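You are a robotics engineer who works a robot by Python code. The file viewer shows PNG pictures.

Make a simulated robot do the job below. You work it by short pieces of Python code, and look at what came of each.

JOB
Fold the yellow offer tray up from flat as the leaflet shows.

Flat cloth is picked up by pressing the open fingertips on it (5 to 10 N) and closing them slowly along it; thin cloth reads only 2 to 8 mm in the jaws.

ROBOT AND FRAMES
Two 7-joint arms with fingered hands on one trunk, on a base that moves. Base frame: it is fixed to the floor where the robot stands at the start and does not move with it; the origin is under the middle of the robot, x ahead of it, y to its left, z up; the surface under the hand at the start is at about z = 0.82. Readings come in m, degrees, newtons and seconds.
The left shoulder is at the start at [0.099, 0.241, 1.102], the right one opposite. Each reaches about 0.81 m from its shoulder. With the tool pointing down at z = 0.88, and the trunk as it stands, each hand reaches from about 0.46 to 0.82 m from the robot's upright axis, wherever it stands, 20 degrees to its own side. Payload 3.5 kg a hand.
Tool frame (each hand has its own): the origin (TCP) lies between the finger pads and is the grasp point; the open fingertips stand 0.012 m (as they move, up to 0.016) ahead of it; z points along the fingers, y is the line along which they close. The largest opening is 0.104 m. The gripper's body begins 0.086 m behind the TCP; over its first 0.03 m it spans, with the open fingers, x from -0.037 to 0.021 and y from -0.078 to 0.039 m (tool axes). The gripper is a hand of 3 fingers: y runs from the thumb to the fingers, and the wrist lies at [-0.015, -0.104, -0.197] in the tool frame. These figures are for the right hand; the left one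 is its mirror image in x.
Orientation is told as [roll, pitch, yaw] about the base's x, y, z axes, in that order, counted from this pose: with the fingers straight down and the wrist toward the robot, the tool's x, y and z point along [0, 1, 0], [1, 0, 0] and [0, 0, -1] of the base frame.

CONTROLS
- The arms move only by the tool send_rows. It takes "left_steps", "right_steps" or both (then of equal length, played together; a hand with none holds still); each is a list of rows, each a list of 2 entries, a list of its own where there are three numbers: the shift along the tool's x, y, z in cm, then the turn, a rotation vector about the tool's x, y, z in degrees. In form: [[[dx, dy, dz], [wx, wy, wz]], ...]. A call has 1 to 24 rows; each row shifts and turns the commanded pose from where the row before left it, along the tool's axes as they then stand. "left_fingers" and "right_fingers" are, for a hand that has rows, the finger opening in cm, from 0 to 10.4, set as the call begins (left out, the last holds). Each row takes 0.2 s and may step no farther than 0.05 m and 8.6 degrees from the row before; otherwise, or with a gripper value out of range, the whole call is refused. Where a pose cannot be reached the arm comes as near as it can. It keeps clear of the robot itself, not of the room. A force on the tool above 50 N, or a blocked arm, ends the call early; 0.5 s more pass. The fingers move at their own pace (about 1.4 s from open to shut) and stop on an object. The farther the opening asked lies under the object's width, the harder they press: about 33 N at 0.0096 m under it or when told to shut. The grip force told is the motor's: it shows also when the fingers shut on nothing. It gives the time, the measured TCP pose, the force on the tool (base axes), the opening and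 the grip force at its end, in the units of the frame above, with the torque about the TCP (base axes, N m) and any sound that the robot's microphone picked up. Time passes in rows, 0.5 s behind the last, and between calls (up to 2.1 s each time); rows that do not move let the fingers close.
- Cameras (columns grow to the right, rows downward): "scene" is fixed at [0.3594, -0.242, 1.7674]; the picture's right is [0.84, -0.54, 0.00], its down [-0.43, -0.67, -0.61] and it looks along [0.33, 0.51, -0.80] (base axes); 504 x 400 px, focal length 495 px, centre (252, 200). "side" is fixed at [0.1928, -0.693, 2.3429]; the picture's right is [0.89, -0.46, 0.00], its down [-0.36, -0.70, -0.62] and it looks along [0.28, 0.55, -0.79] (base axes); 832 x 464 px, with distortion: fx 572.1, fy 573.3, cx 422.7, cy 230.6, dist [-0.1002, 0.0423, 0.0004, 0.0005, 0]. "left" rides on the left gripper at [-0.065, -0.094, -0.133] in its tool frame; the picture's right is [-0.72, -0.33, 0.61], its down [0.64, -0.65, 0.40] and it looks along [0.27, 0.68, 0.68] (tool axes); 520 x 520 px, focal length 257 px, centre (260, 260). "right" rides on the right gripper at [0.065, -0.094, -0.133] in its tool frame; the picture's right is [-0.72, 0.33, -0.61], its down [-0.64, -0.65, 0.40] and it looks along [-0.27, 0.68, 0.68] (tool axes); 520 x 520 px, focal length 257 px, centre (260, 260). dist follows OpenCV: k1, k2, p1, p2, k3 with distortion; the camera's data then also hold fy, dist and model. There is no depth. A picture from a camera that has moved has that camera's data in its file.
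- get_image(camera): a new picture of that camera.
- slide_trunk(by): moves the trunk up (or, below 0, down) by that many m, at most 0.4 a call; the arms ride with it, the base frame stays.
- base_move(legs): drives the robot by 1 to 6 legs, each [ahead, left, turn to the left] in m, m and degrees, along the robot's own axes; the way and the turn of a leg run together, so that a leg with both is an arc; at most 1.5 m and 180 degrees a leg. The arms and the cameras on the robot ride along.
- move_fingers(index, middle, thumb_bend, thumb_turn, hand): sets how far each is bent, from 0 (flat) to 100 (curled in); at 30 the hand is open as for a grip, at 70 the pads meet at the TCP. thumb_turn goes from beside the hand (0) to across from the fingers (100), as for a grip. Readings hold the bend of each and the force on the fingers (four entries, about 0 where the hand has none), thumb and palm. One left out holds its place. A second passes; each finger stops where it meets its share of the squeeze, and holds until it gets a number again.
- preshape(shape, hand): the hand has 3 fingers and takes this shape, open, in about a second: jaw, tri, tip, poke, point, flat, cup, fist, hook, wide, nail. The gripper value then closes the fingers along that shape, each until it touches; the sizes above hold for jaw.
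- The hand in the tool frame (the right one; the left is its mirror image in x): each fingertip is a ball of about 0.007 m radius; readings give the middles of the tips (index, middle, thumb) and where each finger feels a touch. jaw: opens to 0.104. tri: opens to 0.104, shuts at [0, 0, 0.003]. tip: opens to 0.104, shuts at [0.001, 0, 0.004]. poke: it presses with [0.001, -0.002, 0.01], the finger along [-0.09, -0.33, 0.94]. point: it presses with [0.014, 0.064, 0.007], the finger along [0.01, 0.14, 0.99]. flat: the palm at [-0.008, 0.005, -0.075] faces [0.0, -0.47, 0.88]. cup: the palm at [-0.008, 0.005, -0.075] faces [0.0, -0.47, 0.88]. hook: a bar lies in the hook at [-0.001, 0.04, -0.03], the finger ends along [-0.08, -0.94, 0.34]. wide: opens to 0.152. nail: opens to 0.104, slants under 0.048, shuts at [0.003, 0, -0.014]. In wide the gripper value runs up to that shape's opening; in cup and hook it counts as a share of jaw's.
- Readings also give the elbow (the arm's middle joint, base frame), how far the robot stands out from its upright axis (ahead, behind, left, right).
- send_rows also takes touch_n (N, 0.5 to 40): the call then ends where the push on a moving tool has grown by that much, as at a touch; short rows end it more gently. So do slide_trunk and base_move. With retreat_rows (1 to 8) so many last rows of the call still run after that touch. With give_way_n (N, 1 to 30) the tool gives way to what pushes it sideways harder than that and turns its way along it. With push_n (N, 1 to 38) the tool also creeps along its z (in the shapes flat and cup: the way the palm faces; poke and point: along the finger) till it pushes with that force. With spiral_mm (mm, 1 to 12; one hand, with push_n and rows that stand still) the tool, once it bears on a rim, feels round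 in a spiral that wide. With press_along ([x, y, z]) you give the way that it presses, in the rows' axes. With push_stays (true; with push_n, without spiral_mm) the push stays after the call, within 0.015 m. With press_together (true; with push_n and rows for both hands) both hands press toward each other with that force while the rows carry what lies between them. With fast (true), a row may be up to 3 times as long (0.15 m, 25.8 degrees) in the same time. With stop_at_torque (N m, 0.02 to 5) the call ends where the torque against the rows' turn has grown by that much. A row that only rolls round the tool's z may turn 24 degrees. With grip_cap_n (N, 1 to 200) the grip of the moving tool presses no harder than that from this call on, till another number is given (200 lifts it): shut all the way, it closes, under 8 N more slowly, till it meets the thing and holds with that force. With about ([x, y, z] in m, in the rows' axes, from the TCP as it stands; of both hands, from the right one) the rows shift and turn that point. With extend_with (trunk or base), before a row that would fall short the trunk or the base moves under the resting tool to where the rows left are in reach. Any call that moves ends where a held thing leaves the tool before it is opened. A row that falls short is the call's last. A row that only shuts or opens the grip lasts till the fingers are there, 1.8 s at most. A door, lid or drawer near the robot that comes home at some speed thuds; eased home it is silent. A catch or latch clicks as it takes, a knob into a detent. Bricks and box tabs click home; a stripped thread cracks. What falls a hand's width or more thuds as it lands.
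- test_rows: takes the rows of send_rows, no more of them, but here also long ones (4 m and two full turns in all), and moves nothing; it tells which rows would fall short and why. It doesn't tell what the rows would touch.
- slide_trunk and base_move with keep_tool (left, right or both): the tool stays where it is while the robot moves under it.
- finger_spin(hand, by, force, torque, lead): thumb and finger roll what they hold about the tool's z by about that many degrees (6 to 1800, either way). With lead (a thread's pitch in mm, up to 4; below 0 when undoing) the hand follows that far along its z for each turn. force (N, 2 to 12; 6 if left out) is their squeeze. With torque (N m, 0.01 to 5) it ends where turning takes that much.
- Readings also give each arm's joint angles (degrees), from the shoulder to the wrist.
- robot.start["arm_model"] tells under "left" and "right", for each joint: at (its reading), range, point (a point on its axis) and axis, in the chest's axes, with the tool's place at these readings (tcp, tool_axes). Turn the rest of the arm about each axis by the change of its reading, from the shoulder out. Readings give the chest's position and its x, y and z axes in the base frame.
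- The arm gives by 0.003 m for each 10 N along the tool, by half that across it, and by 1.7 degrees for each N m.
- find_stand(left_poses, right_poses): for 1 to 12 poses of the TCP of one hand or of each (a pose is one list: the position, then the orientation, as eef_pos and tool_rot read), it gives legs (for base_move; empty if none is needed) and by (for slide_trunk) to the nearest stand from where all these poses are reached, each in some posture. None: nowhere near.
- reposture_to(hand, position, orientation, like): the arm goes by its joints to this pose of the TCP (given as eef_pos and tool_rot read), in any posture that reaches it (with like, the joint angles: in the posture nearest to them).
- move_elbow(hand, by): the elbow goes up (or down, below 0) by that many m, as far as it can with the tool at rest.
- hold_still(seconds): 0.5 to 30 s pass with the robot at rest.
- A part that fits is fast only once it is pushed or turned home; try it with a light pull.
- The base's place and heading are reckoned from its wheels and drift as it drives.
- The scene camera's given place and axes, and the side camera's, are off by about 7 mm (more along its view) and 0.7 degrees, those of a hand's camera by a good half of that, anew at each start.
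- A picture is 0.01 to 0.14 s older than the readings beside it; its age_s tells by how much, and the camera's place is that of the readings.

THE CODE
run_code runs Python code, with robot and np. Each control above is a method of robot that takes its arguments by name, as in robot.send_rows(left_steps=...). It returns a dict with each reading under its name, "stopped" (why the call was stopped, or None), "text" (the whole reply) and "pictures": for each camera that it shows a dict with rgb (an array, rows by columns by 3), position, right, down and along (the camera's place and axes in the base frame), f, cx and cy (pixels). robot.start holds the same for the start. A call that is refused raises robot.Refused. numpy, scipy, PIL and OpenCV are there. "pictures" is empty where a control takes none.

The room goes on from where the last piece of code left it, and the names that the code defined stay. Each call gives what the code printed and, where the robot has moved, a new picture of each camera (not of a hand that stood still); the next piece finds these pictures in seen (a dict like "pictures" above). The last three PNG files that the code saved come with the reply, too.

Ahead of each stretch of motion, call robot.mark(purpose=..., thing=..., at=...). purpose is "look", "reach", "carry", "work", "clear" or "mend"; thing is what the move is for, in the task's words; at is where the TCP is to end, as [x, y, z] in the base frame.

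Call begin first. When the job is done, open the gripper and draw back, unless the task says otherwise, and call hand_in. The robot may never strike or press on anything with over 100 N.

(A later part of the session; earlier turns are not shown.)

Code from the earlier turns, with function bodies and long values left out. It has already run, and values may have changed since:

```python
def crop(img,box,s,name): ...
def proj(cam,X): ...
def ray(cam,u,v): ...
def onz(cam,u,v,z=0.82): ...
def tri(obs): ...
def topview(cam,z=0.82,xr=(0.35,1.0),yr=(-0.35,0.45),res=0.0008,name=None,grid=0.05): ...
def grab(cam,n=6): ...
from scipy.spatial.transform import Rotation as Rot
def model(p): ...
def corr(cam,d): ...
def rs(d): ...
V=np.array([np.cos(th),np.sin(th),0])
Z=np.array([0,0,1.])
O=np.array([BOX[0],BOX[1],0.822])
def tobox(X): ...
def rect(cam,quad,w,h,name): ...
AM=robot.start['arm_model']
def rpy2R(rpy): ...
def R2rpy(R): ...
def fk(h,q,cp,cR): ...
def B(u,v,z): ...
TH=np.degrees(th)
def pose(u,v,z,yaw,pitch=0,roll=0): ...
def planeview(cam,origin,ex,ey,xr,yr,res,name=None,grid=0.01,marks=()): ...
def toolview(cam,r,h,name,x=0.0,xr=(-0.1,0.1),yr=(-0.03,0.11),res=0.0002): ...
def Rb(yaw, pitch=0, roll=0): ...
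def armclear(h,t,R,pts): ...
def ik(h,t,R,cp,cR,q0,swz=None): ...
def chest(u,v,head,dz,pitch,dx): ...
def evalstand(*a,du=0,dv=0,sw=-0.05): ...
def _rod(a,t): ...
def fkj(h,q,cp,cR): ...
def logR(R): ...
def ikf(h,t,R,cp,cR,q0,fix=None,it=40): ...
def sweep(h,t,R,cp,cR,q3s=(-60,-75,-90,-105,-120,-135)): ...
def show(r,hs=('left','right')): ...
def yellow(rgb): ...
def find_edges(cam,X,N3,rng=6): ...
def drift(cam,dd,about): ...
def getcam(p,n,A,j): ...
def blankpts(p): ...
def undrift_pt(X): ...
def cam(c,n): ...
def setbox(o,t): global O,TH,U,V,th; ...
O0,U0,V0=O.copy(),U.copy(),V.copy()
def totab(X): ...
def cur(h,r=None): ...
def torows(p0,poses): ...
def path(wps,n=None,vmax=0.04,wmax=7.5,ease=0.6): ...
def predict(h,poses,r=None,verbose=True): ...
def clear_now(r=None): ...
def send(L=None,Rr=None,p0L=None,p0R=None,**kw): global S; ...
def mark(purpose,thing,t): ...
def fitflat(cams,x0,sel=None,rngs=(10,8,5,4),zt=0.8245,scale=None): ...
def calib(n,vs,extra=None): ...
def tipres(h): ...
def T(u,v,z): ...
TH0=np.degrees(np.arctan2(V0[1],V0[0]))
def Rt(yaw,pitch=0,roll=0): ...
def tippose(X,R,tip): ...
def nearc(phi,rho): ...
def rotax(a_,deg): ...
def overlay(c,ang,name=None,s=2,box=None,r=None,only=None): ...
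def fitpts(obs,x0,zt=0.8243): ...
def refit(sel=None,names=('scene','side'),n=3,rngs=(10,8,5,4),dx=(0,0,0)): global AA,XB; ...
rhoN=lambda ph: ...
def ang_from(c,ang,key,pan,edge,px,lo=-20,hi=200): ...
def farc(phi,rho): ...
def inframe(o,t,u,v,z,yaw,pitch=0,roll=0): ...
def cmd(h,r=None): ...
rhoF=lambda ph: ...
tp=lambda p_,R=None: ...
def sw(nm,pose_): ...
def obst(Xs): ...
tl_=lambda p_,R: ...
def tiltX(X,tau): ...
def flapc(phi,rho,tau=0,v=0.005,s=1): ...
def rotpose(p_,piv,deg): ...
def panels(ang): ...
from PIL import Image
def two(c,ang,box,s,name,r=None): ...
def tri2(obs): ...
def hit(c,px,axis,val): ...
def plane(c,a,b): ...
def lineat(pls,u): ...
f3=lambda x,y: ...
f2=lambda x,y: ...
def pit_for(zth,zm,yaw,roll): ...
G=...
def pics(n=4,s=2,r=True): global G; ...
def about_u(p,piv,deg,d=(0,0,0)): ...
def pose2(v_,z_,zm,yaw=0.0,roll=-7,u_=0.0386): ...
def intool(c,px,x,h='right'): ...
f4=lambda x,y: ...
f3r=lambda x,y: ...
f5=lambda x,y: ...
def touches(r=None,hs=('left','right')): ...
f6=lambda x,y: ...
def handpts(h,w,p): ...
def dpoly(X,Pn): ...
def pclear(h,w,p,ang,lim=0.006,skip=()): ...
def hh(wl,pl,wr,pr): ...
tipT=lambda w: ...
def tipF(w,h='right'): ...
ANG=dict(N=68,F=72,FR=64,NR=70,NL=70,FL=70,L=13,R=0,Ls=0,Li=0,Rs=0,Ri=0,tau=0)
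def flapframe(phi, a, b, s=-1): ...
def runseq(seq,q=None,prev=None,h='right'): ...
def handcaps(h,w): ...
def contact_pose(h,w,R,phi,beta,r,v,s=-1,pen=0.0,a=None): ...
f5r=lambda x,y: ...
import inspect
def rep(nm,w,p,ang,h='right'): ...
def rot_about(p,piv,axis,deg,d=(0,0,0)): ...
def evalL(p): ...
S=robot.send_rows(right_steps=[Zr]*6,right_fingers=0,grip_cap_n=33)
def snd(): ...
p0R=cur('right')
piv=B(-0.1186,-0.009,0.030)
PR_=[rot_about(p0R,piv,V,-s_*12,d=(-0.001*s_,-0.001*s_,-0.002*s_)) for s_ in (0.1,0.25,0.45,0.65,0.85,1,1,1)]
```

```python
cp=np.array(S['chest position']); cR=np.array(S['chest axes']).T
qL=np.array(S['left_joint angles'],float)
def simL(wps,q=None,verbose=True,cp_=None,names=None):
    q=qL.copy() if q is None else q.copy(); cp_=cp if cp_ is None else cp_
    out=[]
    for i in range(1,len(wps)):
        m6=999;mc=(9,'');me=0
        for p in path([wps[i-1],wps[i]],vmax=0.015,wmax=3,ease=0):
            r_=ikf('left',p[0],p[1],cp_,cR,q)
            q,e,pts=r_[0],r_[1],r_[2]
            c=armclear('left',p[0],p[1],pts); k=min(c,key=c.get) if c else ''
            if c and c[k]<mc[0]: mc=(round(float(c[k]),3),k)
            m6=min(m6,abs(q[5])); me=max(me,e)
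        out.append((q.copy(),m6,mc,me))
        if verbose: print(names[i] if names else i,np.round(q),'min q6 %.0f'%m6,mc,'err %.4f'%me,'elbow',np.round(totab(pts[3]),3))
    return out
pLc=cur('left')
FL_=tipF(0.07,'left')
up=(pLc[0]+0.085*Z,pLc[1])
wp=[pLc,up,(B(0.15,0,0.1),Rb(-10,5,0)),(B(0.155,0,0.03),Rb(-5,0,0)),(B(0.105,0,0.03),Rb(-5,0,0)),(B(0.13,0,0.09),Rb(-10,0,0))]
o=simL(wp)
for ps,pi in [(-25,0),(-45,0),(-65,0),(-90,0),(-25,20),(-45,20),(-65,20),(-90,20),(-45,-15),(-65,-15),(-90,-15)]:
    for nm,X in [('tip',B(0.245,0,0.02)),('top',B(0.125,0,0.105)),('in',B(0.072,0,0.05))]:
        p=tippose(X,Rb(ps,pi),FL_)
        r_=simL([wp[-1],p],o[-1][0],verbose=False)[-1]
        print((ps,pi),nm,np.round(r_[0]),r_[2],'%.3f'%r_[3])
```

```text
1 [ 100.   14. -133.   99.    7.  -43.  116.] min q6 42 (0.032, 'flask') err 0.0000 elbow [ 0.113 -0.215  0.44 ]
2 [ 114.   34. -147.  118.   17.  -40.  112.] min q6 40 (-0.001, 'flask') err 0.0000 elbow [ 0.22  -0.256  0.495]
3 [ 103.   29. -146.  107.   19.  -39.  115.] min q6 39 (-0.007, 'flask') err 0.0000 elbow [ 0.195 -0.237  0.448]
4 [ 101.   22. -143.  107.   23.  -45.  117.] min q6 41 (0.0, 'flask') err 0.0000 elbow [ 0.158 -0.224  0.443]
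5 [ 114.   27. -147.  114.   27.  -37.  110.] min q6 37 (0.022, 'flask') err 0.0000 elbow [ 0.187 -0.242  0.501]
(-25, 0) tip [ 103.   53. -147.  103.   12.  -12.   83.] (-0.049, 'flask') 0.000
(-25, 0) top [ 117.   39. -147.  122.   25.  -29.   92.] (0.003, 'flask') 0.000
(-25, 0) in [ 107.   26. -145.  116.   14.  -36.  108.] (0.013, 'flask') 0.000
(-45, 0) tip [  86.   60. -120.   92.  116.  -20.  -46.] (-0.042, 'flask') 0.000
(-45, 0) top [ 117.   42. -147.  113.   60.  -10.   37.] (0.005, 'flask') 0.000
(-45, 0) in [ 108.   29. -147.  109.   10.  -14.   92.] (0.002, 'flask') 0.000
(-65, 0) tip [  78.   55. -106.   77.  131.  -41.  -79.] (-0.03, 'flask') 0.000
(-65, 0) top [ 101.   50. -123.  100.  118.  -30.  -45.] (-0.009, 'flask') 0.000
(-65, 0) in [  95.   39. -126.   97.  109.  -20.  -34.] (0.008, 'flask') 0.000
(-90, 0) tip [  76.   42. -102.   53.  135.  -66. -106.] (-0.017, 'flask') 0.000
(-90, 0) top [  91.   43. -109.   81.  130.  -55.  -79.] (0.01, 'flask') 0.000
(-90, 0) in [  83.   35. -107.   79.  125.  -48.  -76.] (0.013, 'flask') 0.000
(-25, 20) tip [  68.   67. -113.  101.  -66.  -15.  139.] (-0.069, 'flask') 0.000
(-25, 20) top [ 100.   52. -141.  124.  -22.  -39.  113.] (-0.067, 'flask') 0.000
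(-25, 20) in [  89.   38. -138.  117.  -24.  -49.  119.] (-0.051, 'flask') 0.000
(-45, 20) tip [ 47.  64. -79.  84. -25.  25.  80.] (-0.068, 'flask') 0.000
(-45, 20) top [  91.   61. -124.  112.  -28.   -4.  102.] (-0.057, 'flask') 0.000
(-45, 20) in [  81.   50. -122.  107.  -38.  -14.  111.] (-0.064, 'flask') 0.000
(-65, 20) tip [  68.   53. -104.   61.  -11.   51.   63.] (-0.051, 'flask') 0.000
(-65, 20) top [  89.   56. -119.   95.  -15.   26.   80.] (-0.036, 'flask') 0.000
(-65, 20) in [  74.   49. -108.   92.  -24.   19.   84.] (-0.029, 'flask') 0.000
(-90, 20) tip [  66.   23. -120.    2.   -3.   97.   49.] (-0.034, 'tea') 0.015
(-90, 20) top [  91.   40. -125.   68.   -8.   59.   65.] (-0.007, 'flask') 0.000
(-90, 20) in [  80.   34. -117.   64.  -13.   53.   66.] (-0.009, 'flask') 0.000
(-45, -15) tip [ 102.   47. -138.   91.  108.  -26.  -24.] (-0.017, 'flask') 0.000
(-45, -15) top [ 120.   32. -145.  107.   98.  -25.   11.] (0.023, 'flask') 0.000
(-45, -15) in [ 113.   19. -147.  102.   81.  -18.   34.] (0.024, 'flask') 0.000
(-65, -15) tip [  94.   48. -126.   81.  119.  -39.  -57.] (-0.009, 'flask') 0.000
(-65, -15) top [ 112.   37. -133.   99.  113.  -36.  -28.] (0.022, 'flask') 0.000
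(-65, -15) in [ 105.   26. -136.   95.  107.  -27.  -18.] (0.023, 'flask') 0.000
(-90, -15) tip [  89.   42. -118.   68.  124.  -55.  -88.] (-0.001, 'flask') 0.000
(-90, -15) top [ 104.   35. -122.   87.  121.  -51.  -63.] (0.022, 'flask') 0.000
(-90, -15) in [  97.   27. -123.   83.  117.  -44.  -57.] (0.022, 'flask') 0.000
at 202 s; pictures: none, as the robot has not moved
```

```python
O_now,th_now=O.copy(),np.arctan2(V[1],V[0])
print(TH0, np.degrees(th_now))
th0r=np.arctan2(V0[1],V0[0])
def keyposes():
    K={}
    K['ears']=tippose(B(0.15,0,0.03),Rb(-90,8),tipF(0.05,'left'))
    K['scoop']=tippose(B(0.24,0,0.014),Rb(-75,0,0),tipF(0.152,'left'))
    K['mid']=tippose(B(0.2,0,0.08),Rb(-80,8,0),tipF(0.11,'left'))
    K['top']=tippose(B(0.127,0,0.105),Rb(-85,15),tipF(0.07,'left'))
    K['in']=tippose(B(0.072,0,0.047),Rb(-90,7),tipF(0.07,'left'))
    K['p1']=(B(0.118,0,0.033),Rb(-90,15)); K['p2']=(B(0.118,0,0.033),Rb(-90,-12))
    return K
def best(p,cp_,q0=np.array([90,40,-115,80,125,-45,-70.])):
    q,e,pts=ikf('left',p[0],p[1],cp_,cR,q0)[:3]
    c=armclear('left',p[0],p[1],pts); k=min(c,key=c.get) if c else ''
    return q,e,(c[k] if c else 0.2),k
for u_,v_,y_ in [(-0.19,-0.08,-11),(-0.19,-0.04,-11),(-0.19,0,-11),(-0.19,-0.04,0),(-0.19,0,0),(-0.19,0.04,0),(-0.19,0.04,10),(-0.16,-0.04,-11),(-0.16,0,0),(-0.125,-0.03,-5),(-0.19,-0.08,-25),(-0.19,-0.1,-40)]:
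    setbox(T(u_,v_,0),th0r+np.radians(y_))
    s_=''
    for nm,p in keyposes().items():
        q,e,c,k=best(p,cp); s_+=' %s %.3f%s q4=%d q6=%d%s|'%(nm,c,k[:2],q[3],q[5],' ERR' if e>0.002 else '')
    print((u_,v_,y_),s_)
setbox(O_now,th_now)
```

```text
13.612485144780472 2.7508064407134705
(-0.19, -0.08, -11)  ears 0.020fl q4=46 q6=-64| scoop -0.016te q4=44 q6=-59| mid 0.010te q4=57 q6=-61| top 0.047te q4=63 q6=-59| in 0.025fl q4=57 q6=-54| p1 0.000fl q4=46 q6=-61| p2 0.053fl q4=61 q6=-49|
(-0.19, -0.04, -11)  ears 0.010fl q4=8 q6=-79 ERR| scoop 0.012fl q4=7 q6=-73 ERR| mid 0.033te q4=33 q6=-72| top 0.050fl q4=42 q6=-68| in 0.025fl q4=32 q6=-66| p1 0.004fl q4=11 q6=-77 ERR| p2 0.051fl q4=40 q6=-58|
(-0.19, 0, -11)  ears 0.018fl q4=2 q6=-80 ERR| scoop 0.020te q4=2 q6=-74 ERR| mid 0.047fl q4=2 q6=-83 ERR| top 0.044fl q4=2 q6=-85 ERR| in 0.028fl q4=2 q6=-78 ERR| p1 0.009fl q4=2 q6=-80 ERR| p2 0.047fl q4=2 q6=-72 ERR|
(-0.19, -0.04, 0)  ears 0.028fl q4=56 q6=-52| scoop -0.024te q4=63 q6=-44| mid 0.001te q4=71 q6=-47| top 0.041fl q4=71 q6=-46| in 0.027fl q4=60 q6=-46| p1 0.002fl q4=53 q6=-51| p2 0.055fl q4=59 q6=-46|
(-0.19, 0, 0)  ears 0.015fl q4=30 q6=-64| scoop -0.017te q4=45 q6=-52| mid 0.010te q4=55 q6=-55| top 0.052te q4=54 q6=-55| in 0.025fl q4=38 q6=-57| p1 0.000fl q4=20 q6=-66| p2 0.050fl q4=36 q6=-55|
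(-0.19, 0.04, 0)  ears 0.015fl q4=2 q6=-75 ERR| scoop 0.008fl q4=10 q6=-66 ERR| mid 0.038te q4=26 q6=-67| top 0.041fl q4=23 q6=-69| in 0.025fl q4=2 q6=-71 ERR| p1 0.005fl q4=2 q6=-72 ERR| p2 0.046fl q4=2 q6=-67 ERR|
(-0.19, 0.04, 10)  ears 0.019fl q4=42 q6=-51| scoop -0.023te q4=62 q6=-37| mid 0.006te q4=67 q6=-41| top 0.049te q4=62 q6=-43| in 0.025fl q4=40 q6=-49| p1 0.001fl q4=30 q6=-54| p2 0.049fl q4=28 q6=-54|
(-0.16, -0.04, -11)  ears 0.013fl q4=4 q6=-83 ERR| scoop -0.007te q4=3 q6=-77 ERR| mid 0.025te q4=23 q6=-78| top 0.054te q4=39 q6=-72| in 0.026fl q4=33 q6=-68| p1 0.001fl q4=11 q6=-79 ERR| p2 0.049fl q4=43 q6=-58|
(-0.16, 0, 0)  ears 0.015fl q4=25 q6=-68| scoop -0.029te q4=38 q6=-57| mid -0.002te q4=50 q6=-59| top 0.037te q4=52 q6=-58| in 0.026fl q4=38 q6=-58| p1 -0.000fl q4=18 q6=-70| p2 0.049fl q4=39 q6=-55|
(-0.125, -0.03, -5)  ears 0.015fl q4=20 q6=-76| scoop -0.021te q4=11 q6=-74| mid -0.007te q4=41 q6=-69| top 0.022te q4=49 q6=-66| in 0.031fl q4=44 q6=-62| p1 0.003fl q4=24 q6=-73| p2 0.049fl q4=50 q6=-55|
(-0.19, -0.08, -25)  ears 0.020fl q4=3 q6=-87 ERR| scoop 0.022fl q4=2 q6=-80 ERR| mid 0.048fl q4=4 q6=-89 ERR| top 0.042fl q4=7 q6=-92 ERR| in 0.031fl q4=11 q6=-82 ERR| p1 0.010fl q4=4 q6=-87 ERR| p2 0.051fl q4=37 q6=-65|
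(-0.19, -0.1, -40)  ears 0.032fl q4=3 q6=-92 ERR| scoop 0.025fl q4=2 q6=-82 ERR| mid 0.055fl q4=2 q6=-93 ERR| top 0.056fl q4=5 q6=-98 ERR| in 0.040fl q4=4 q6=-91 ERR| p1 0.023fl q4=5 q6=-93 ERR| p2 0.061fl q4=11 q6=-78 ERR|
at 202 s; pictures: none, as the robot has not moved
```

```python
qR=np.array(S['right_joint angles'],float)
def Rt_(yaw,pitch=0,roll=0): return Rb(yaw+TH0-TH,pitch,roll)
print('shoulders',[np.round(totab(fkj(h,S[h+'_joint angles'],cp,cR)[2][1]),3) for h in('left','right')])
def sim(h,wps,q,verbose=True,names=None):
    q=np.array(q,float); out=[]
    for i in range(1,len(wps)):
        m6=999;mc=(9,'');me=0
        for p in path([wps[i-1],wps[i]],vmax=0.015,wmax=3,ease=0):
            q,e,pts=ikf(h,p[0],p[1],cp,cR,q)[:3]
            c=armclear(h,p[0],p[1],pts); k=min(c,key=c.get) if c else ''
            if c and c[k]<mc[0]: mc=(round(float(c[k]),3),k)
            m6=min(m6,abs(q[5])); me=max(me,e)
        out.append((q.copy(),m6,mc,me))
        if verbose: print(names[i] if names else i,np.round(q),'min q6 %.0f'%m6,mc,'err %.4f'%me,'elbow',np.round(totab(pts[3]),3),'wrist',np.round(totab(pts[5]),3))
    return out
pRc=cur('right'); print(totab(pRc[0]))
wp=[pRc]+[(T(u_,v_,0.033),Rt_(y_,-12)) for u_,v_,y_ in [(-0.26,-0.16,50),(-0.22,-0.17,20),(-0.18,-0.18,-5),(-0.14,-0.18,-25),(-0.11,-0.17,-45),(-0.09,-0.16,-60)]]
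sim('right',wp,qR)
pLc=cur('left')
wp=[pLc,(pLc[0]+0.1*Z,pLc[1])]+[(T(u_,v_,0.012),Rt_(y_,p_)) for u_,v_,y_,p_ in [(-0.12,-0.06,0,10),(-0.11,-0.08,20,10),(-0.10,-0.09,40,10),(-0.10,-0.1,55,10)]]
_=sim('left',wp,qL)
```

```text
shoulders [array([ 0.076, -0.515,  0.434]), array([-0.404, -0.538,  0.434])]
[-0.281  -0.1511  0.0334]
1 [ 45.  29. -61. 103.  45. -73.   7.] min q6 70 (0.243, 'flask') err 0.0000 elbow [-0.538 -0.358  0.231] wrist [-0.316 -0.188  0.248]
2 [ 39.  20. -61. 106.  24. -85.  41.] min q6 73 (0.178, 'flask') err 0.0002 elbow [-0.491 -0.365  0.201] wrist [-0.255 -0.222  0.248]
3 [ 36.   8. -61. 102.   9. -99.  64.] min q6 87 (0.107, 'flask') err 0.0002 elbow [-0.43  -0.371  0.183] wrist [-0.19  -0.242  0.248]
4 [  35.   -4.  -61.   92.   -1. -106.   81.] min q6 100 (0.061, 'flask') err 0.0002 elbow [-0.366 -0.373  0.183] wrist [-0.128 -0.242  0.248]
5 [  36.  -15.  -57.   77.   -7. -110.   96.] min q6 107 (0.055, 'flask') err 0.0000 elbow [-0.31  -0.373  0.199] wrist [-0.078 -0.224  0.248]
6 [  40.  -23.  -55.   63.   -7. -111.  110.] min q6 110 (0.062, 'flask') err 0.0001 elbow [-0.273 -0.364  0.224] wrist [-0.045 -0.204  0.248]
1 [ 102.   14. -133.  101.    9.  -43.  116.] min q6 42 (0.032, 'flask') err 0.0000 elbow [ 0.115 -0.215  0.452] wrist [-0.092 -0.177  0.268]
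2 [  89.   10. -133.   93.   24.  -64.  125.] min q6 45 (0.04, 'flask') err 0.0000 elbow [ 0.096 -0.218  0.382] wrist [-0.105 -0.197  0.188]
3 [  85.    7. -128.   91.   34.  -80.  134.] min q6 66 (0.041, 'flask') err 0.0000 elbow [ 0.075 -0.22   0.364] wrist [-0.143 -0.214  0.188]
4 [  81.    3. -122.   84.   44.  -92.  141.] min q6 82 (0.046, 'flask') err 0.0000 elbow [ 0.054 -0.226  0.346] wrist [-0.176 -0.205  0.188]
5 [  78.   -1. -117.   76.   50.  -99.  147.] min q6 94 (0.04, 'flask') err 0.0000 elbow [ 0.033 -0.234  0.331] wrist [-0.204 -0.191  0.188]
at 202 s; pictures: none, as the robot has not moved
```

```python
pLc=cur('left'); pRc=cur('right')
# tray pose riding with the right hand
def tray_from(p,p_ref,O_ref,th_ref):
    Rm=p[1]@p_ref[1].T; o=p[0]+Rm@(O_ref-p_ref[0]); return o, th_ref+np.arctan2(Rm[1,0],Rm[0,0])
psi0=R2rpy(pRc[1])[2]-TH0; print('psi0',psi0)
def yawed(p,psi,X): return (X,Rot.from_rotvec(np.radians(psi-psi0)*Z).as_matrix()@p[1])
zR=pRc[0][2]-0.822
WR=[pRc]+[yawed(pRc,y_,T(u_,v_,zR+dz)) for u_,v_,y_,dz in [(-0.255,-0.165,52,0.004),(-0.205,-0.178,22,0.004),(-0.15,-0.185,-8,0.004),(-0.10,-0.18,-35,0.0)]]
sim('right',WR,qR)
for p in path(WR,n=8):
    o,t_=tray_from(p,pRc,O,th_now); u_=np.array([-np.sin(t_),np.cos(t_),0]); v_=np.array([np.cos(t_),np.sin(t_),0])
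    print(np.round(totab(o),3),round(np.degrees(t_)-TH0),[np.round(totab(o+a*u_+b*v_)[:2],3).tolist() for a,b in [(0.25,0.07),(0.25,-0.07),(-0.12,0.075),(-0.12,-0.075)]])
Lw=(T(-0.075,-0.01,0.165),Rt_(20,5))
WL=[pLc,(pLc[0]+0.05*Z,pLc[1]),(T(-0.15,-0.04,0.125),Rt_(-18,12)),Lw]
o=sim('left',WL,qL)
print([hh(0.04,Lw,0.012,p) for p in WR])
WL2=[Lw,(T(-0.107,-0.042,0.09),Rt_(37,10)),(T(-0.107,-0.042,0.013),Rt_(37,12)),(T(-0.125,-0.037,0.013),Rt_(8,12)),(T(-0.135,-0.033,0.013),Rt_(-20,12))]
o=sim('left',WL2,o[-1][0])
```

```text
psi0 78.98751485521953
1 [ 45.  29. -62. 104.  46. -73.   6.] min q6 70 (0.236, 'flask') err 0.0000 elbow [-0.538 -0.357  0.231] wrist [-0.313 -0.192  0.252]
2 [ 40.  18. -62. 107.  23. -86.  41.] min q6 74 (0.168, 'flask') err 0.0000 elbow [-0.483 -0.364  0.199] wrist [-0.242 -0.23   0.252]
3 [  36.    2.  -63.   99.    5. -101.   68.] min q6 88 (0.078, 'flask') err 0.0002 elbow [-0.399 -0.369  0.183] wrist [-0.156 -0.249  0.252]
4 [  36.  -14.  -60.   80.   -6. -108.   90.] min q6 102 (0.037, 'flask') err 0.0002 elbow [-0.316 -0.375  0.195] wrist [-0.076 -0.24   0.248]
[-0.164 -0.106  0.002] -20 [[0.046, 0.047], [0.095, -0.084], [-0.302, -0.078], [-0.25, -0.218]]
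[-0.164 -0.09   0.004] -33 [[0.008, 0.105], [0.084, -0.013], [-0.306, -0.092], [-0.225, -0.218]]
[-0.166 -0.074  0.004] -49 [[-0.055, 0.161], [0.051, 0.069], [-0.302, -0.115], [-0.188, -0.213]]
[-0.168 -0.063  0.004] -68 [[-0.138, 0.195], [-0.009, 0.142], [-0.282, -0.146], [-0.144, -0.202]]
[-0.173 -0.063  0.004] -87 [[-0.228, 0.191], [-0.088, 0.183], [-0.254, -0.178], [-0.105, -0.187]]
[-0.176 -0.069  0.004] -103 [[-0.3, 0.159], [-0.164, 0.19], [-0.223, -0.203], [-0.076, -0.17]]
[-0.177 -0.078  0.002] -115 [[-0.347, 0.119], [-0.22, 0.178], [-0.194, -0.218], [-0.058, -0.154]]
[-0.176 -0.086  0.   ] -125 [[-0.376, 0.079], [-0.262, 0.159], [-0.169, -0.227], [-0.046, -0.142]]
1 [  94.   13. -133.   95.    2.  -43.  118.] min q6 42 (0.032, 'flask') err 0.0000 elbow [ 0.108 -0.215  0.409] wrist [-0.092 -0.177  0.218]
2 [ 108.   14. -134.  103.   28.  -49.  115.] min q6 44 (0.063, 'flask') err 0.0000 elbow [ 0.114 -0.218  0.48 ] wrist [-0.091 -0.172  0.296]
3 [ 113.   13. -130.   95.   60.  -66.  117.] min q6 50 (0.111, 'flask') err 0.0000 elbow [ 0.111 -0.223  0.508] wrist [-0.102 -0.129  0.352]
[(0.108, 'cam', 'wrist'), (0.098, 'cam', 'wrist'), (0.085, 'cam', 'wrist'), (0.066, 'wrist', 'wrist'), (0.055, 'wrist', 'wrist')]
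1 [ 100.   -1. -131.   85.   61.  -81.  138.] min q6 69 (0.132, 'flask') err 0.0000 elbow [ 0.033 -0.215  0.442] wrist [-0.177 -0.161  0.266]
2 [  89.   -6. -137.   73.   55.  -77.  141.] min q6 77 (0.093, 'flask') err 0.0000 elbow [ 0.01  -0.224  0.38 ] wrist [-0.181 -0.165  0.184]
3 [  94.   -2. -144.   85.   36.  -61.  137.] min q6 61 (0.084, 'flask') err 0.0000 elbow [ 0.037 -0.216  0.406] wrist [-0.13  -0.181  0.184]
4 [  96.    6. -147.   88.   10.  -42.  134.] min q6 42 (0.053, 'flask') err 0.0000 elbow [ 0.077 -0.213  0.416] wrist [-0.072 -0.162  0.184]
at 202 s; pictures: none, as the robot has not moved
```

```python
pLc=cur('left'); pRc=cur('right')
mark('clear','far long wall of the tray',Lw[0])
send(L=[(pLc[0]+0.004*Z,pLc[1]),(pLc[0]+0.008*Z,pLc[1])],Rr=[(pRc[0]+0.001*Z,pRc[1]),(pRc[0]+0.003*Z,pRc[1])],p0L=pLc,p0R=pRc)
show(S); snd()
pLc=cur('left'); pRc=cur('right')
PL_=path([pLc,(pLc[0]+0.05*Z+0.002*V,pLc[1]),(T(-0.155,-0.04,0.12),Rt_(-22,13)),Lw],n=14)
zR=pRc[0][2]-0.822; psi0=R2rpy(pRc[1])[2]-TH0
WR=[pRc]+[yawed(pRc,y_,T(u_,v_,zR+dz)) for u_,v_,y_,dz in [(-0.255,-0.165,52,0.002),(-0.205,-0.178,22,0.002),(-0.15,-0.185,-8,0.002),(-0.105,-0.18,-35,-0.002)]]
PR_=[pRc]*5+path(WR,n=19,ease=0.4)
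PL_=PL_+[PL_[-1]]*(24-len(PL_))
print(max(np.linalg.norm(r[1]) for r in torows(pRc,PR_)),max(np.linalg.norm(r[1]) for r in torows(pLc,PL_)),[round(tobox(p[0])[2],3) for p in PL_[:8]])
print(min(hh(0.04,a,0.012,b)[0] for a,b in zip(PL_,PR_)))
print(robot.test_rows(left_steps=torows(pLc,PL_),right_steps=torows(pRc,PR_))['text'])
```

```text
t 203.1 stopped: None | sound: []
left tcp [-0.0133  0.0751  0.0164] rot [0.0, -17.9, -19.0] F(uvz) [1.3 2.1 2.6] w 0.0099 bend [66.0, 72.0, 65.0, 100.0] ff [0.0, 1.4, 0.0, 0.1, 3.5, 0.0]
   tips [[-0.0241, 0.0844, 0.0164], [-0.0025, 0.0809, 0.0154], [-0.0092, 0.0653, 0.0102]] q [84.4, 12.8, -129.5, 86.9, -3.0, -40.9, 115.6]
right tcp [-0.12   -0.0093  0.035 ] rot [0.0, 11.7, 92.8] F(uvz) [-0.2 -1.1 -0.1] w 0.0129 bend [63.0, 63.0, 70.0, 100.0] ff [5.4, 1.7, 0.0, 0.1, 7.6, 0.1]
   tips [[-0.1032, -0.016, 0.0286], [-0.1027, 0.0018, 0.0302], [-0.1239, -0.0087, 0.0328]] q [50.2, 31.1, -63.0, 95.1, 65.1, -70.7, -29.8]
chest [0.2241, -0.2125, 1.2582] [0.978, 0.1886, -0.0893] robot [0.1937, -0.2151, 10.7] out [0.571, 0.24, 0.358, 0.449] trunk [-0.352, 0.402]
grip 12.4 3.0 []
7.4456744873089695 6.197103366223758 [0.033, 0.051, 0.07, 0.094, 0.116, 0.128, 0.138, 0.147]
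0.039
every row is in reach
left fingertips at the last pose, as now bent (base frame): [[0.735, 0.001, 0.983], [0.716, 0.01, 0.985], [0.712, -0.007, 0.983]]
right fingertips at the last pose, as now bent (base frame): [[0.585, -0.069, 0.847], [0.578, -0.086, 0.849], [0.562, -0.069, 0.851]]
at 203 s; pictures: scene, side
```

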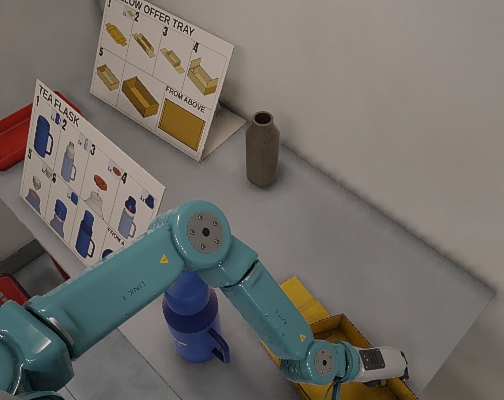

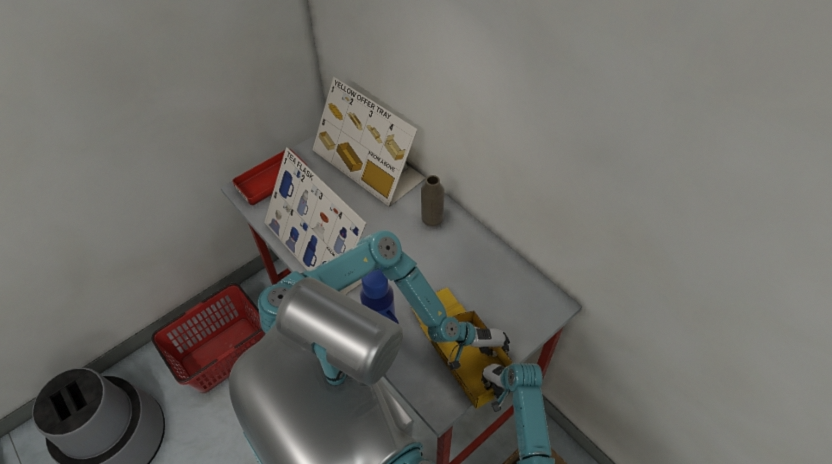

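```python
PL_=[pLc]+path([pLc,(pLc[0]+0.05*Z+0.002*V,pLc[1]),(T(-0.155,-0.04,0.12),Rt_(-22,13)),Lw],n=14)
PR_=[pRc]*6+path(WR,n=18,ease=0.35)
PL_=PL_+[PL_[-1]]*(24-len(PL_))
print(max(np.linalg.norm(r[1]) for r in torows(pRc,PR_)))
p_ref,O_ref,th_ref=pRc,O.copy(),th_now
mark('carry','tray',PR_[-1][0])
send(L=PL_,Rr=PR_,p0L=pLc,p0R=pRc,left_fingers=4.0)
o,t_=tray_from(cur('right'),p_ref,O_ref,th_ref); print(totab(o),np.degrees(t_)-TH0)
setbox([o[0],o[1],0.822],t_)
show(S); snd(); clear_now(S); pics()
```

```text
7.649049004535637
[-0.1815 -0.084  -0.0001] -125.08100185916751
t 209.3 stopped: None | sound: []
left tcp [-0.0028 -0.1299  0.1623] rot [0.0, -5.0, 33.7] F(uvz) [ 0.2  0.2 -0.1] w 0.0393 bend [55.0, 55.0, 54.0, 100.0] ff [0.0, 0.0, 0.1, 0.1, 0.0, 0.0]
   tips [[0.0176, -0.1494, 0.1605], [0.004, -0.1589, 0.1614], [-0.0183, -0.1077, 0.1568]] q [105.6, 18.2, -119.8, 96.1, 54.2, -74.1, 113.0]
right tcp [-0.1203 -0.0093  0.0339] rot [0.1, 11.2, -21.4] F(uvz) [2.1 1.2 5.2] w 0.0122 bend [63.0, 61.0, 70.0, 100.0] ff [5.1, 4.9, 0.0, 0.0, 8.5, 0.1]
   tips [[-0.1046, -0.0157, 0.028], [-0.1002, 0.0014, 0.0283], [-0.1225, -0.0082, 0.0315]] q [44.1, -9.2, -70.1, 81.4, 8.1, -108.3, 99.9]
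chest [0.2239, -0.2123, 1.2578] [0.978, 0.1886, -0.0893] robot [0.1937, -0.2151, 10.7] out [0.615, 0.24, 0.381, 0.301] trunk [-0.352, 0.402]
grip 11.7 0.1 []
left clear {} elbow [ 0.1345 -0.2212  0.4747]
right clear {'flask': 0.04} elbow [-0.3388 -0.3397  0.2116]
at 209 s; pictures: scene, right, left, side, c.png, d.png
```

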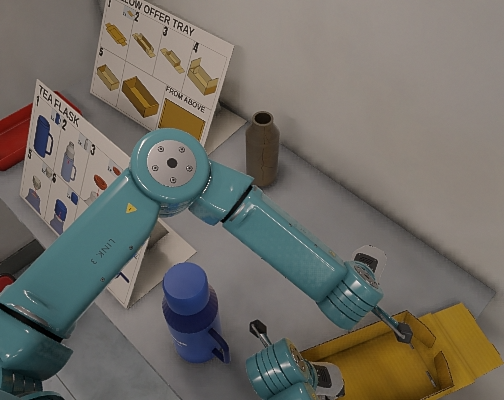

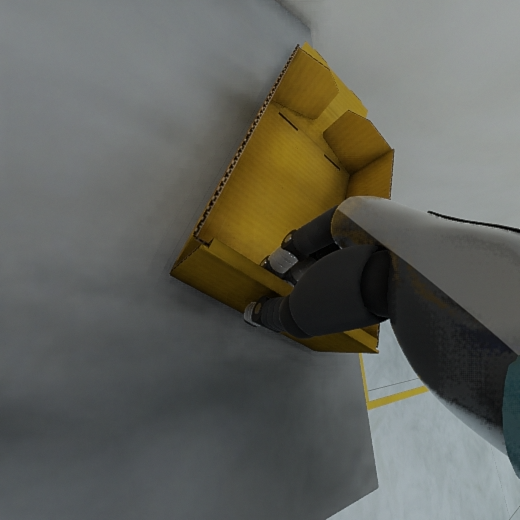

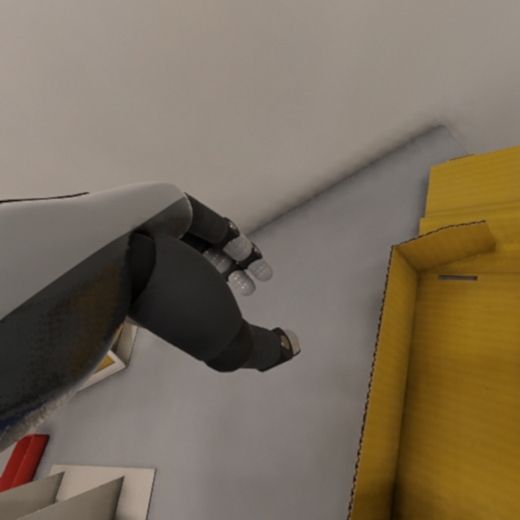

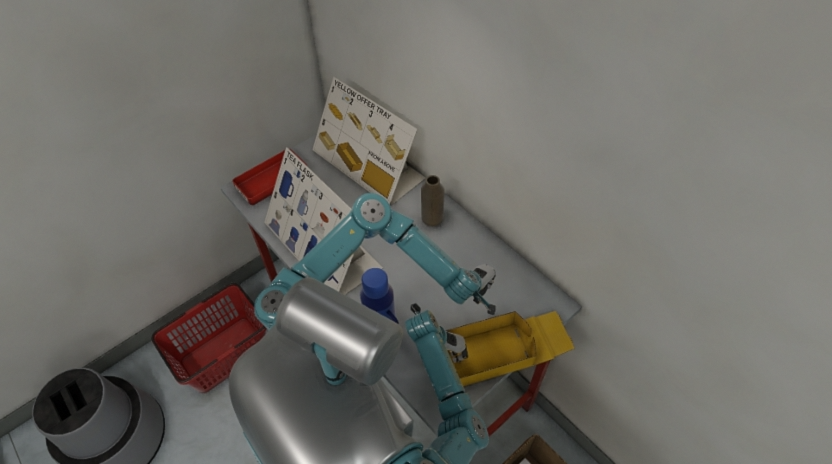

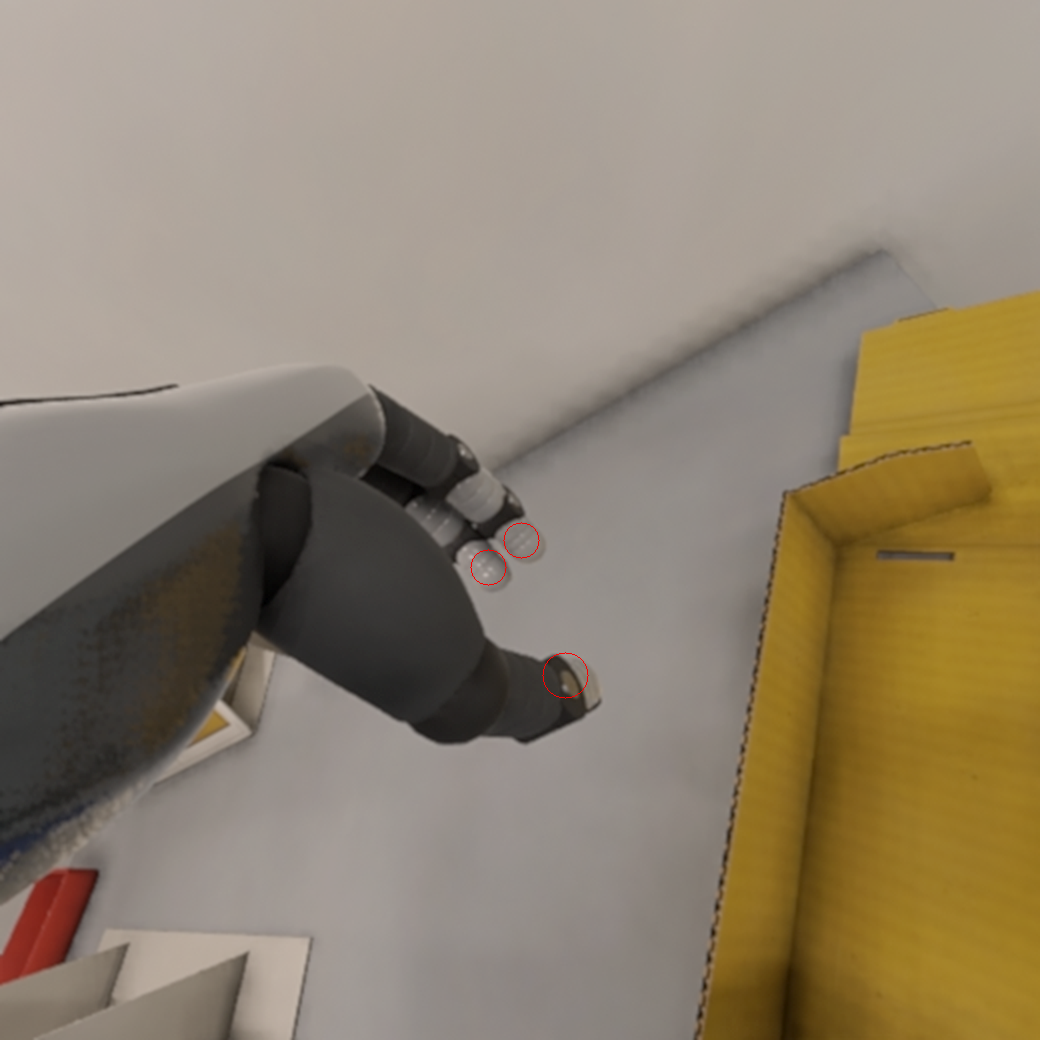

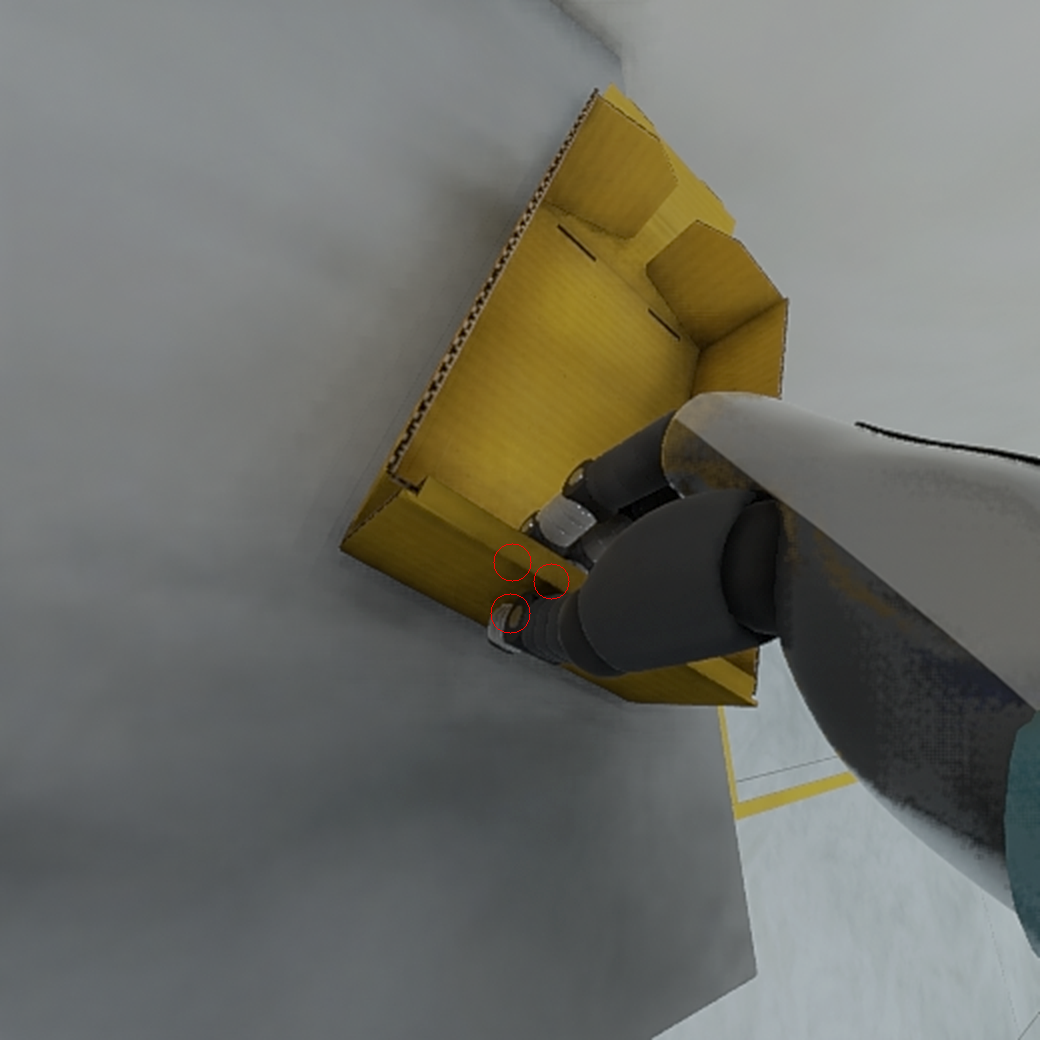

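```python
cL_,cR_=G['left'],G['right']
obs=[(cL_,(0.1125,-0.053),f2(877,555)),(cL_,(0.1125,-0.0235),f2(953,556)),
     (cR_,(0.1125,-0.053),f2(558,226)),(cR_,(0.1125,-0.0235),f2(595,260)),(cR_,(0.1125,0.0235),f2(649,309)),(cR_,(0.1125,0.053),f2(680,338)),(cR_,(-0.12,-0.0735),f2(341,548))]
XB=fitpts(obs,[O[0],O[1],t_],zt=0.8235)
setbox([XB[0],XB[1],0.822],XB[2]+np.pi)
print('table yaw of flipped frame',TH-TH0, totab(O))
show(S)
print('flap corner',np.round(hit(cL_,f2(862,333),1,0.069),4),'spine corner',np.round(hit(cL_,f2(840,436),1,0.0735),4))
print('F top',np.round(hit(cL_,f2(786,493),0,-0.1155),4),'ear tip top',np.round(hit(cL_,f2(971,443),2,0.049),4))
ANG={'N':87,'F':85,'FR':70,'NR':70,'NL':90,'FL':90,'L':90,'Ls':90,'Li':90,'R':10,'Rs':0,'Ri':0,'tau':0}
overlay(G['left'],ANG,'c.png',2,r=S)
overlay(G['scene'],ANG,'d.png',4,box=(270,270,504,400),r=S)
```

```text
res [-0.9  0.1 -1.   0.3  0.6 -0.   0.6  0.2  0.5  0.8  0.5  0.7  0.5 -0.5] [-0.1701 -0.075   0.    ] -100.74713440106434
table yaw of flipped frame 65.64038045415518 [-0.1701 -0.075   0.    ]
t 209.3 stopped: None | sound: []
left tcp [-0.018   0.1141  0.1623] rot [0.0, -5.0, 33.7] F(uvz) [-0.2 -0.3 -0.1] w 0.0393 bend [55.0, 55.0, 54.0, 100.0] ff [0.0, 0.0, 0.1, 0.1, 0.0, 0.0]
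   tips [[-0.0416, 0.1294, 0.1605], [-0.03, 0.1414, 0.1614], [0.0014, 0.0951, 0.1568]] q [105.6, 18.2, -119.8, 96.1, 54.2, -74.1, 113.0]
right tcp [0.1199 0.0174 0.0339] rot [0.1, 11.2, -21.4] F(uvz) [-1.8 -1.6  5.2] w 0.0122 bend [63.0, 61.0, 70.0, 100.0] ff [5.1, 4.9, 0.0, 0.0, 8.5, 0.1]
   tips [[0.1034, 0.0208, 0.028], [0.1023, 0.0032, 0.0283], [0.1223, 0.0168, 0.0315]] q [44.1, -9.2, -70.1, 81.4, 8.1, -108.3, 99.9]
chest [0.2239, -0.2123, 1.2578] [0.978, 0.1886, -0.0893] robot [0.1937, -0.2151, 10.7] out [0.615, 0.24, 0.381, 0.301] trunk [-0.352, 0.402]
flap corner [-0.263   0.069   0.0034] spine corner [-0.1846  0.0735  0.0058]
F top [-0.1155  0.0771  0.0609] ear tip top [-0.1413  0.0132  0.049 ]
at 209 s; pictures: c.png, d.png
```

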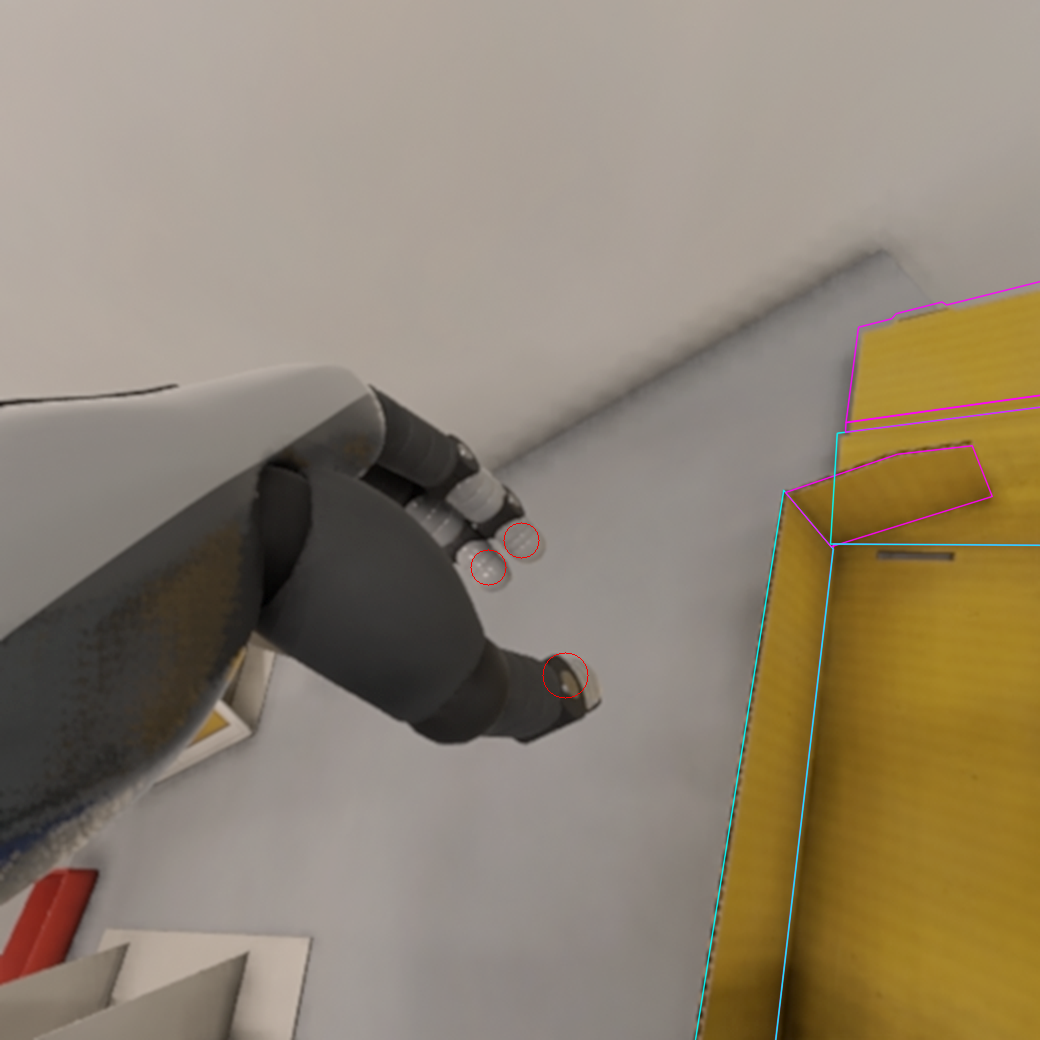

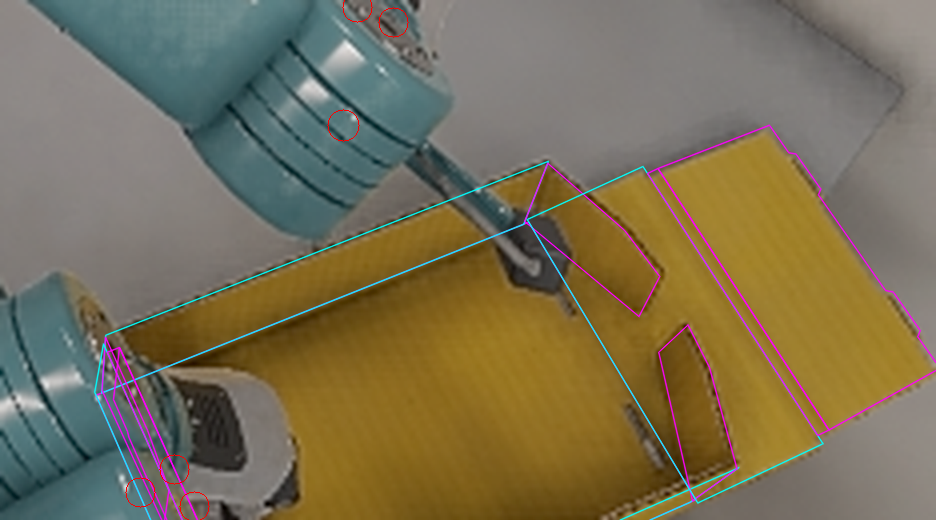

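```python
cp=np.array(S['chest position']); cR=np.array(S['chest axes']).T
qL=np.array(S['left_joint angles'],float); qR=np.array(S['right_joint angles'],float)
pRc=cmd('right'); pLc=cur('left')
print('roll sign',np.round(tobox(O+Rb(0,0,12)@np.array([0,0,-0.1])),4))
Rw=(T(-0.335,-0.115,0.125),Rt_(-7,0,-8))
WR=[pRc,(pRc[0]+0.045*Z,pRc[1]),(pRc[0]+0.088*Z-0.025*U0,Rt_(-31,-9)),(T(-0.23,-0.15,0.135),Rt_(-18,-4,-3)),Rw]
gL=(B(0.0,0.074,0.0215),Rb(-11,10))
WL=[pLc,(B(-0.006,0.092,0.125),Rb(-22,8)),(B(0,0.076,0.075),Rb(-12,10)),gL]
sim('right',WR,qR); o=sim('left',WL,qL)
PR_=[pRc]+path(WR,n=14); PL_=[pLc]*9+path(WL,n=11); PR_+= [PR_[-1]]*(len(PL_)-len(PR_))
print([hh(0.04,a,0.045,b)[0] for a,b in zip(PL_,PR_)])
print([pclear('right',0.04,p,ANG,0.004) for p in PR_[:8]])
print([pclear('left',0.04,p,ANG,0.006) for p in PL_[-7:]])
print(robot.test_rows(left_steps=torows(pLc,PL_),right_steps=torows(pRc,PR_))['text'])
```

```text
roll sign [-0.0208 -0.      0.0978]
1 [  47.  -10.  -68.   86.   10. -115.   99.] min q6 109 (0.048, 'flask') err 0.0002 elbow [-0.336 -0.331  0.223] wrist [-0.081 -0.238  0.291]
2 [  65.   -2.  -80.   96.   34. -115.  112.] min q6 115 (0.069, 'flask') err 0.0000 elbow [-0.38  -0.274  0.286] wrist [-0.105 -0.247  0.331]
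3 [  69.   18.  -82.  112.   34. -108.   97.] min q6 108 (0.097, 'flask') err 0.0000 elbow [-0.482 -0.273  0.309] wrist [-0.207 -0.237  0.34 ]
4 [ 72.  37. -85. 117.  31. -92.  80.] min q6 92 (0.184, 'flask') err 0.0000 elbow [-0.574 -0.308  0.333] wrist [-0.31  -0.217  0.322]
1 [  98.    6. -119.   85.   59.  -90.  132.] min q6 76 (0.124, 'flask') err 0.0000 elbow [ 0.069 -0.212  0.434] wrist [-0.168 -0.137  0.306]
2 [  89.   -2. -120.   72.   60.  -94.  139.] min q6 91 (0.098, 'flask') err 0.0000 elbow [ 0.026 -0.219  0.39 ] wrist [-0.202 -0.137  0.251]
3 [  82.   -6. -123.   62.   58.  -89.  139.] min q6 89 (0.071, 'flask') err 0.0000 elbow [ 0.008 -0.231  0.352] wrist [-0.206 -0.136  0.198]
[0.051, 0.041, 0.031, 0.023, 0.015, 0.012, 0.015, 0.023, 0.033, 0.037, 0.042, 0.044, 0.043, 0.037, 0.03, 0.008, 0.001, 0.003, 0.008, 0.016]
[[], [], [], [], [], [], [], []]
[[], [], [], [], [], [], [('floor', 'th_tip', 0.0024), ('table', 'th_tip', 0.0057)]]
every row is in reach
left fingertips at the last pose, as now bent (base frame): [[0.712, -0.014, 0.846], [0.696, -0.007, 0.846], [0.686, -0.062, 0.837]]
right fingertips at the last pose, as now bent (base frame): [[0.697, -0.271, 0.942], [0.702, -0.287, 0.947], [0.679, -0.28, 0.943]]
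at 209 s; pictures: scene, side
```

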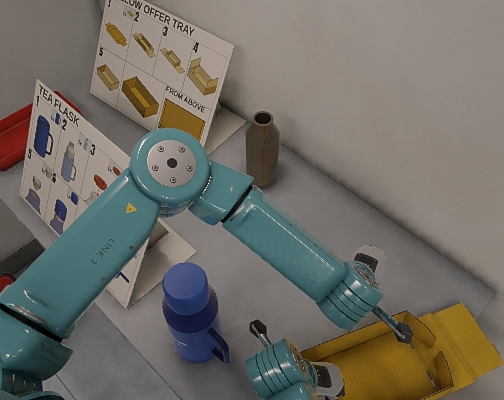

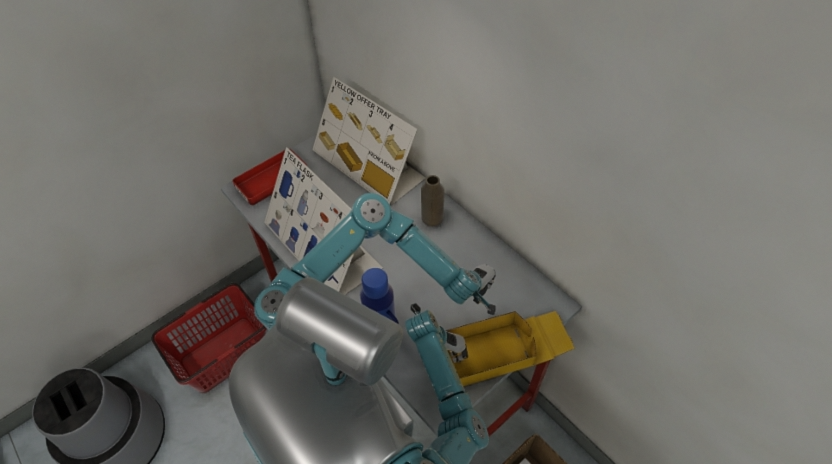

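```python
Rw=(T(-0.36,-0.16,0.115),Rt_(2,0,12))
WR=[pRc,(pRc[0]+0.042*Z,Rt_(-28,-5,3)),(pRc[0]+0.075*Z-0.03*U0-0.008*V0,Rt_(-19,0,7)),(T(-0.24,-0.18,0.12),Rt_(-8,0,11)),Rw]
sim('right',WR,qR)
PR_=[pRc]+path(WR,n=13); PL_=[pLc]*9+path(WL,n=11); PR_+= [PR_[-1]]*(len(PL_)-len(PR_))
print([hh(0.04,a,0.045,b)[0] for a,b in zip(PL_,PR_)])
print([pclear('right',0.04,p,ANG,0.006) for p in PR_[:8]])
print([np.round(tobox(p[0]),3).tolist() for p in PR_[:8]])
print(max(np.linalg.norm(r[1]) for r in torows(pRc,PR_)),max(np.linalg.norm(r[0]) for r in torows(pRc,PR_)))
```

```text
1 [  47.   -7.  -73.   91.    6. -112.   98.] min q6 109 (0.043, 'flask') err 0.0000 elbow [-0.351 -0.332  0.218] wrist [-0.086 -0.266  0.279]
2 [  48.    3.  -75.  109.    5. -112.   94.] min q6 112 (0.065, 'flask') err 0.0000 elbow [-0.402 -0.327  0.216] wrist [-0.137 -0.297  0.301]
3 [ 46.  29. -68. 129.  15. -97.  84.] min q6 97 (0.118, 'flask') err 0.0000 elbow [-0.538 -0.355  0.233] wrist [-0.277 -0.291  0.311]
4 [ 44.  57. -60. 129.  33. -67.  67.] min q6 67 (0.229, 'flask') err 0.0000 elbow [-0.65  -0.422  0.298] wrist [-0.419 -0.262  0.305]
[0.051, 0.049, 0.051, 0.052, 0.057, 0.069, 0.066, 0.076, 0.094, 0.11, 0.124, 0.134, 0.14, 0.143, 0.129, 0.109, 0.101, 0.099, 0.097, 0.097]
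[[], [], [], [], [], [], [], []]
[[0.12, 0.018, 0.032], [0.12, 0.018, 0.048], [0.12, 0.018, 0.063], [0.12, 0.017, 0.079], [0.119, 0.003, 0.097], [0.113, -0.018, 0.109], [0.099, -0.046, 0.115], [0.082, -0.079, 0.119]]
5.181903394432022 3.8422942423199
at 209 s; pictures: none, as the robot has not moved
```

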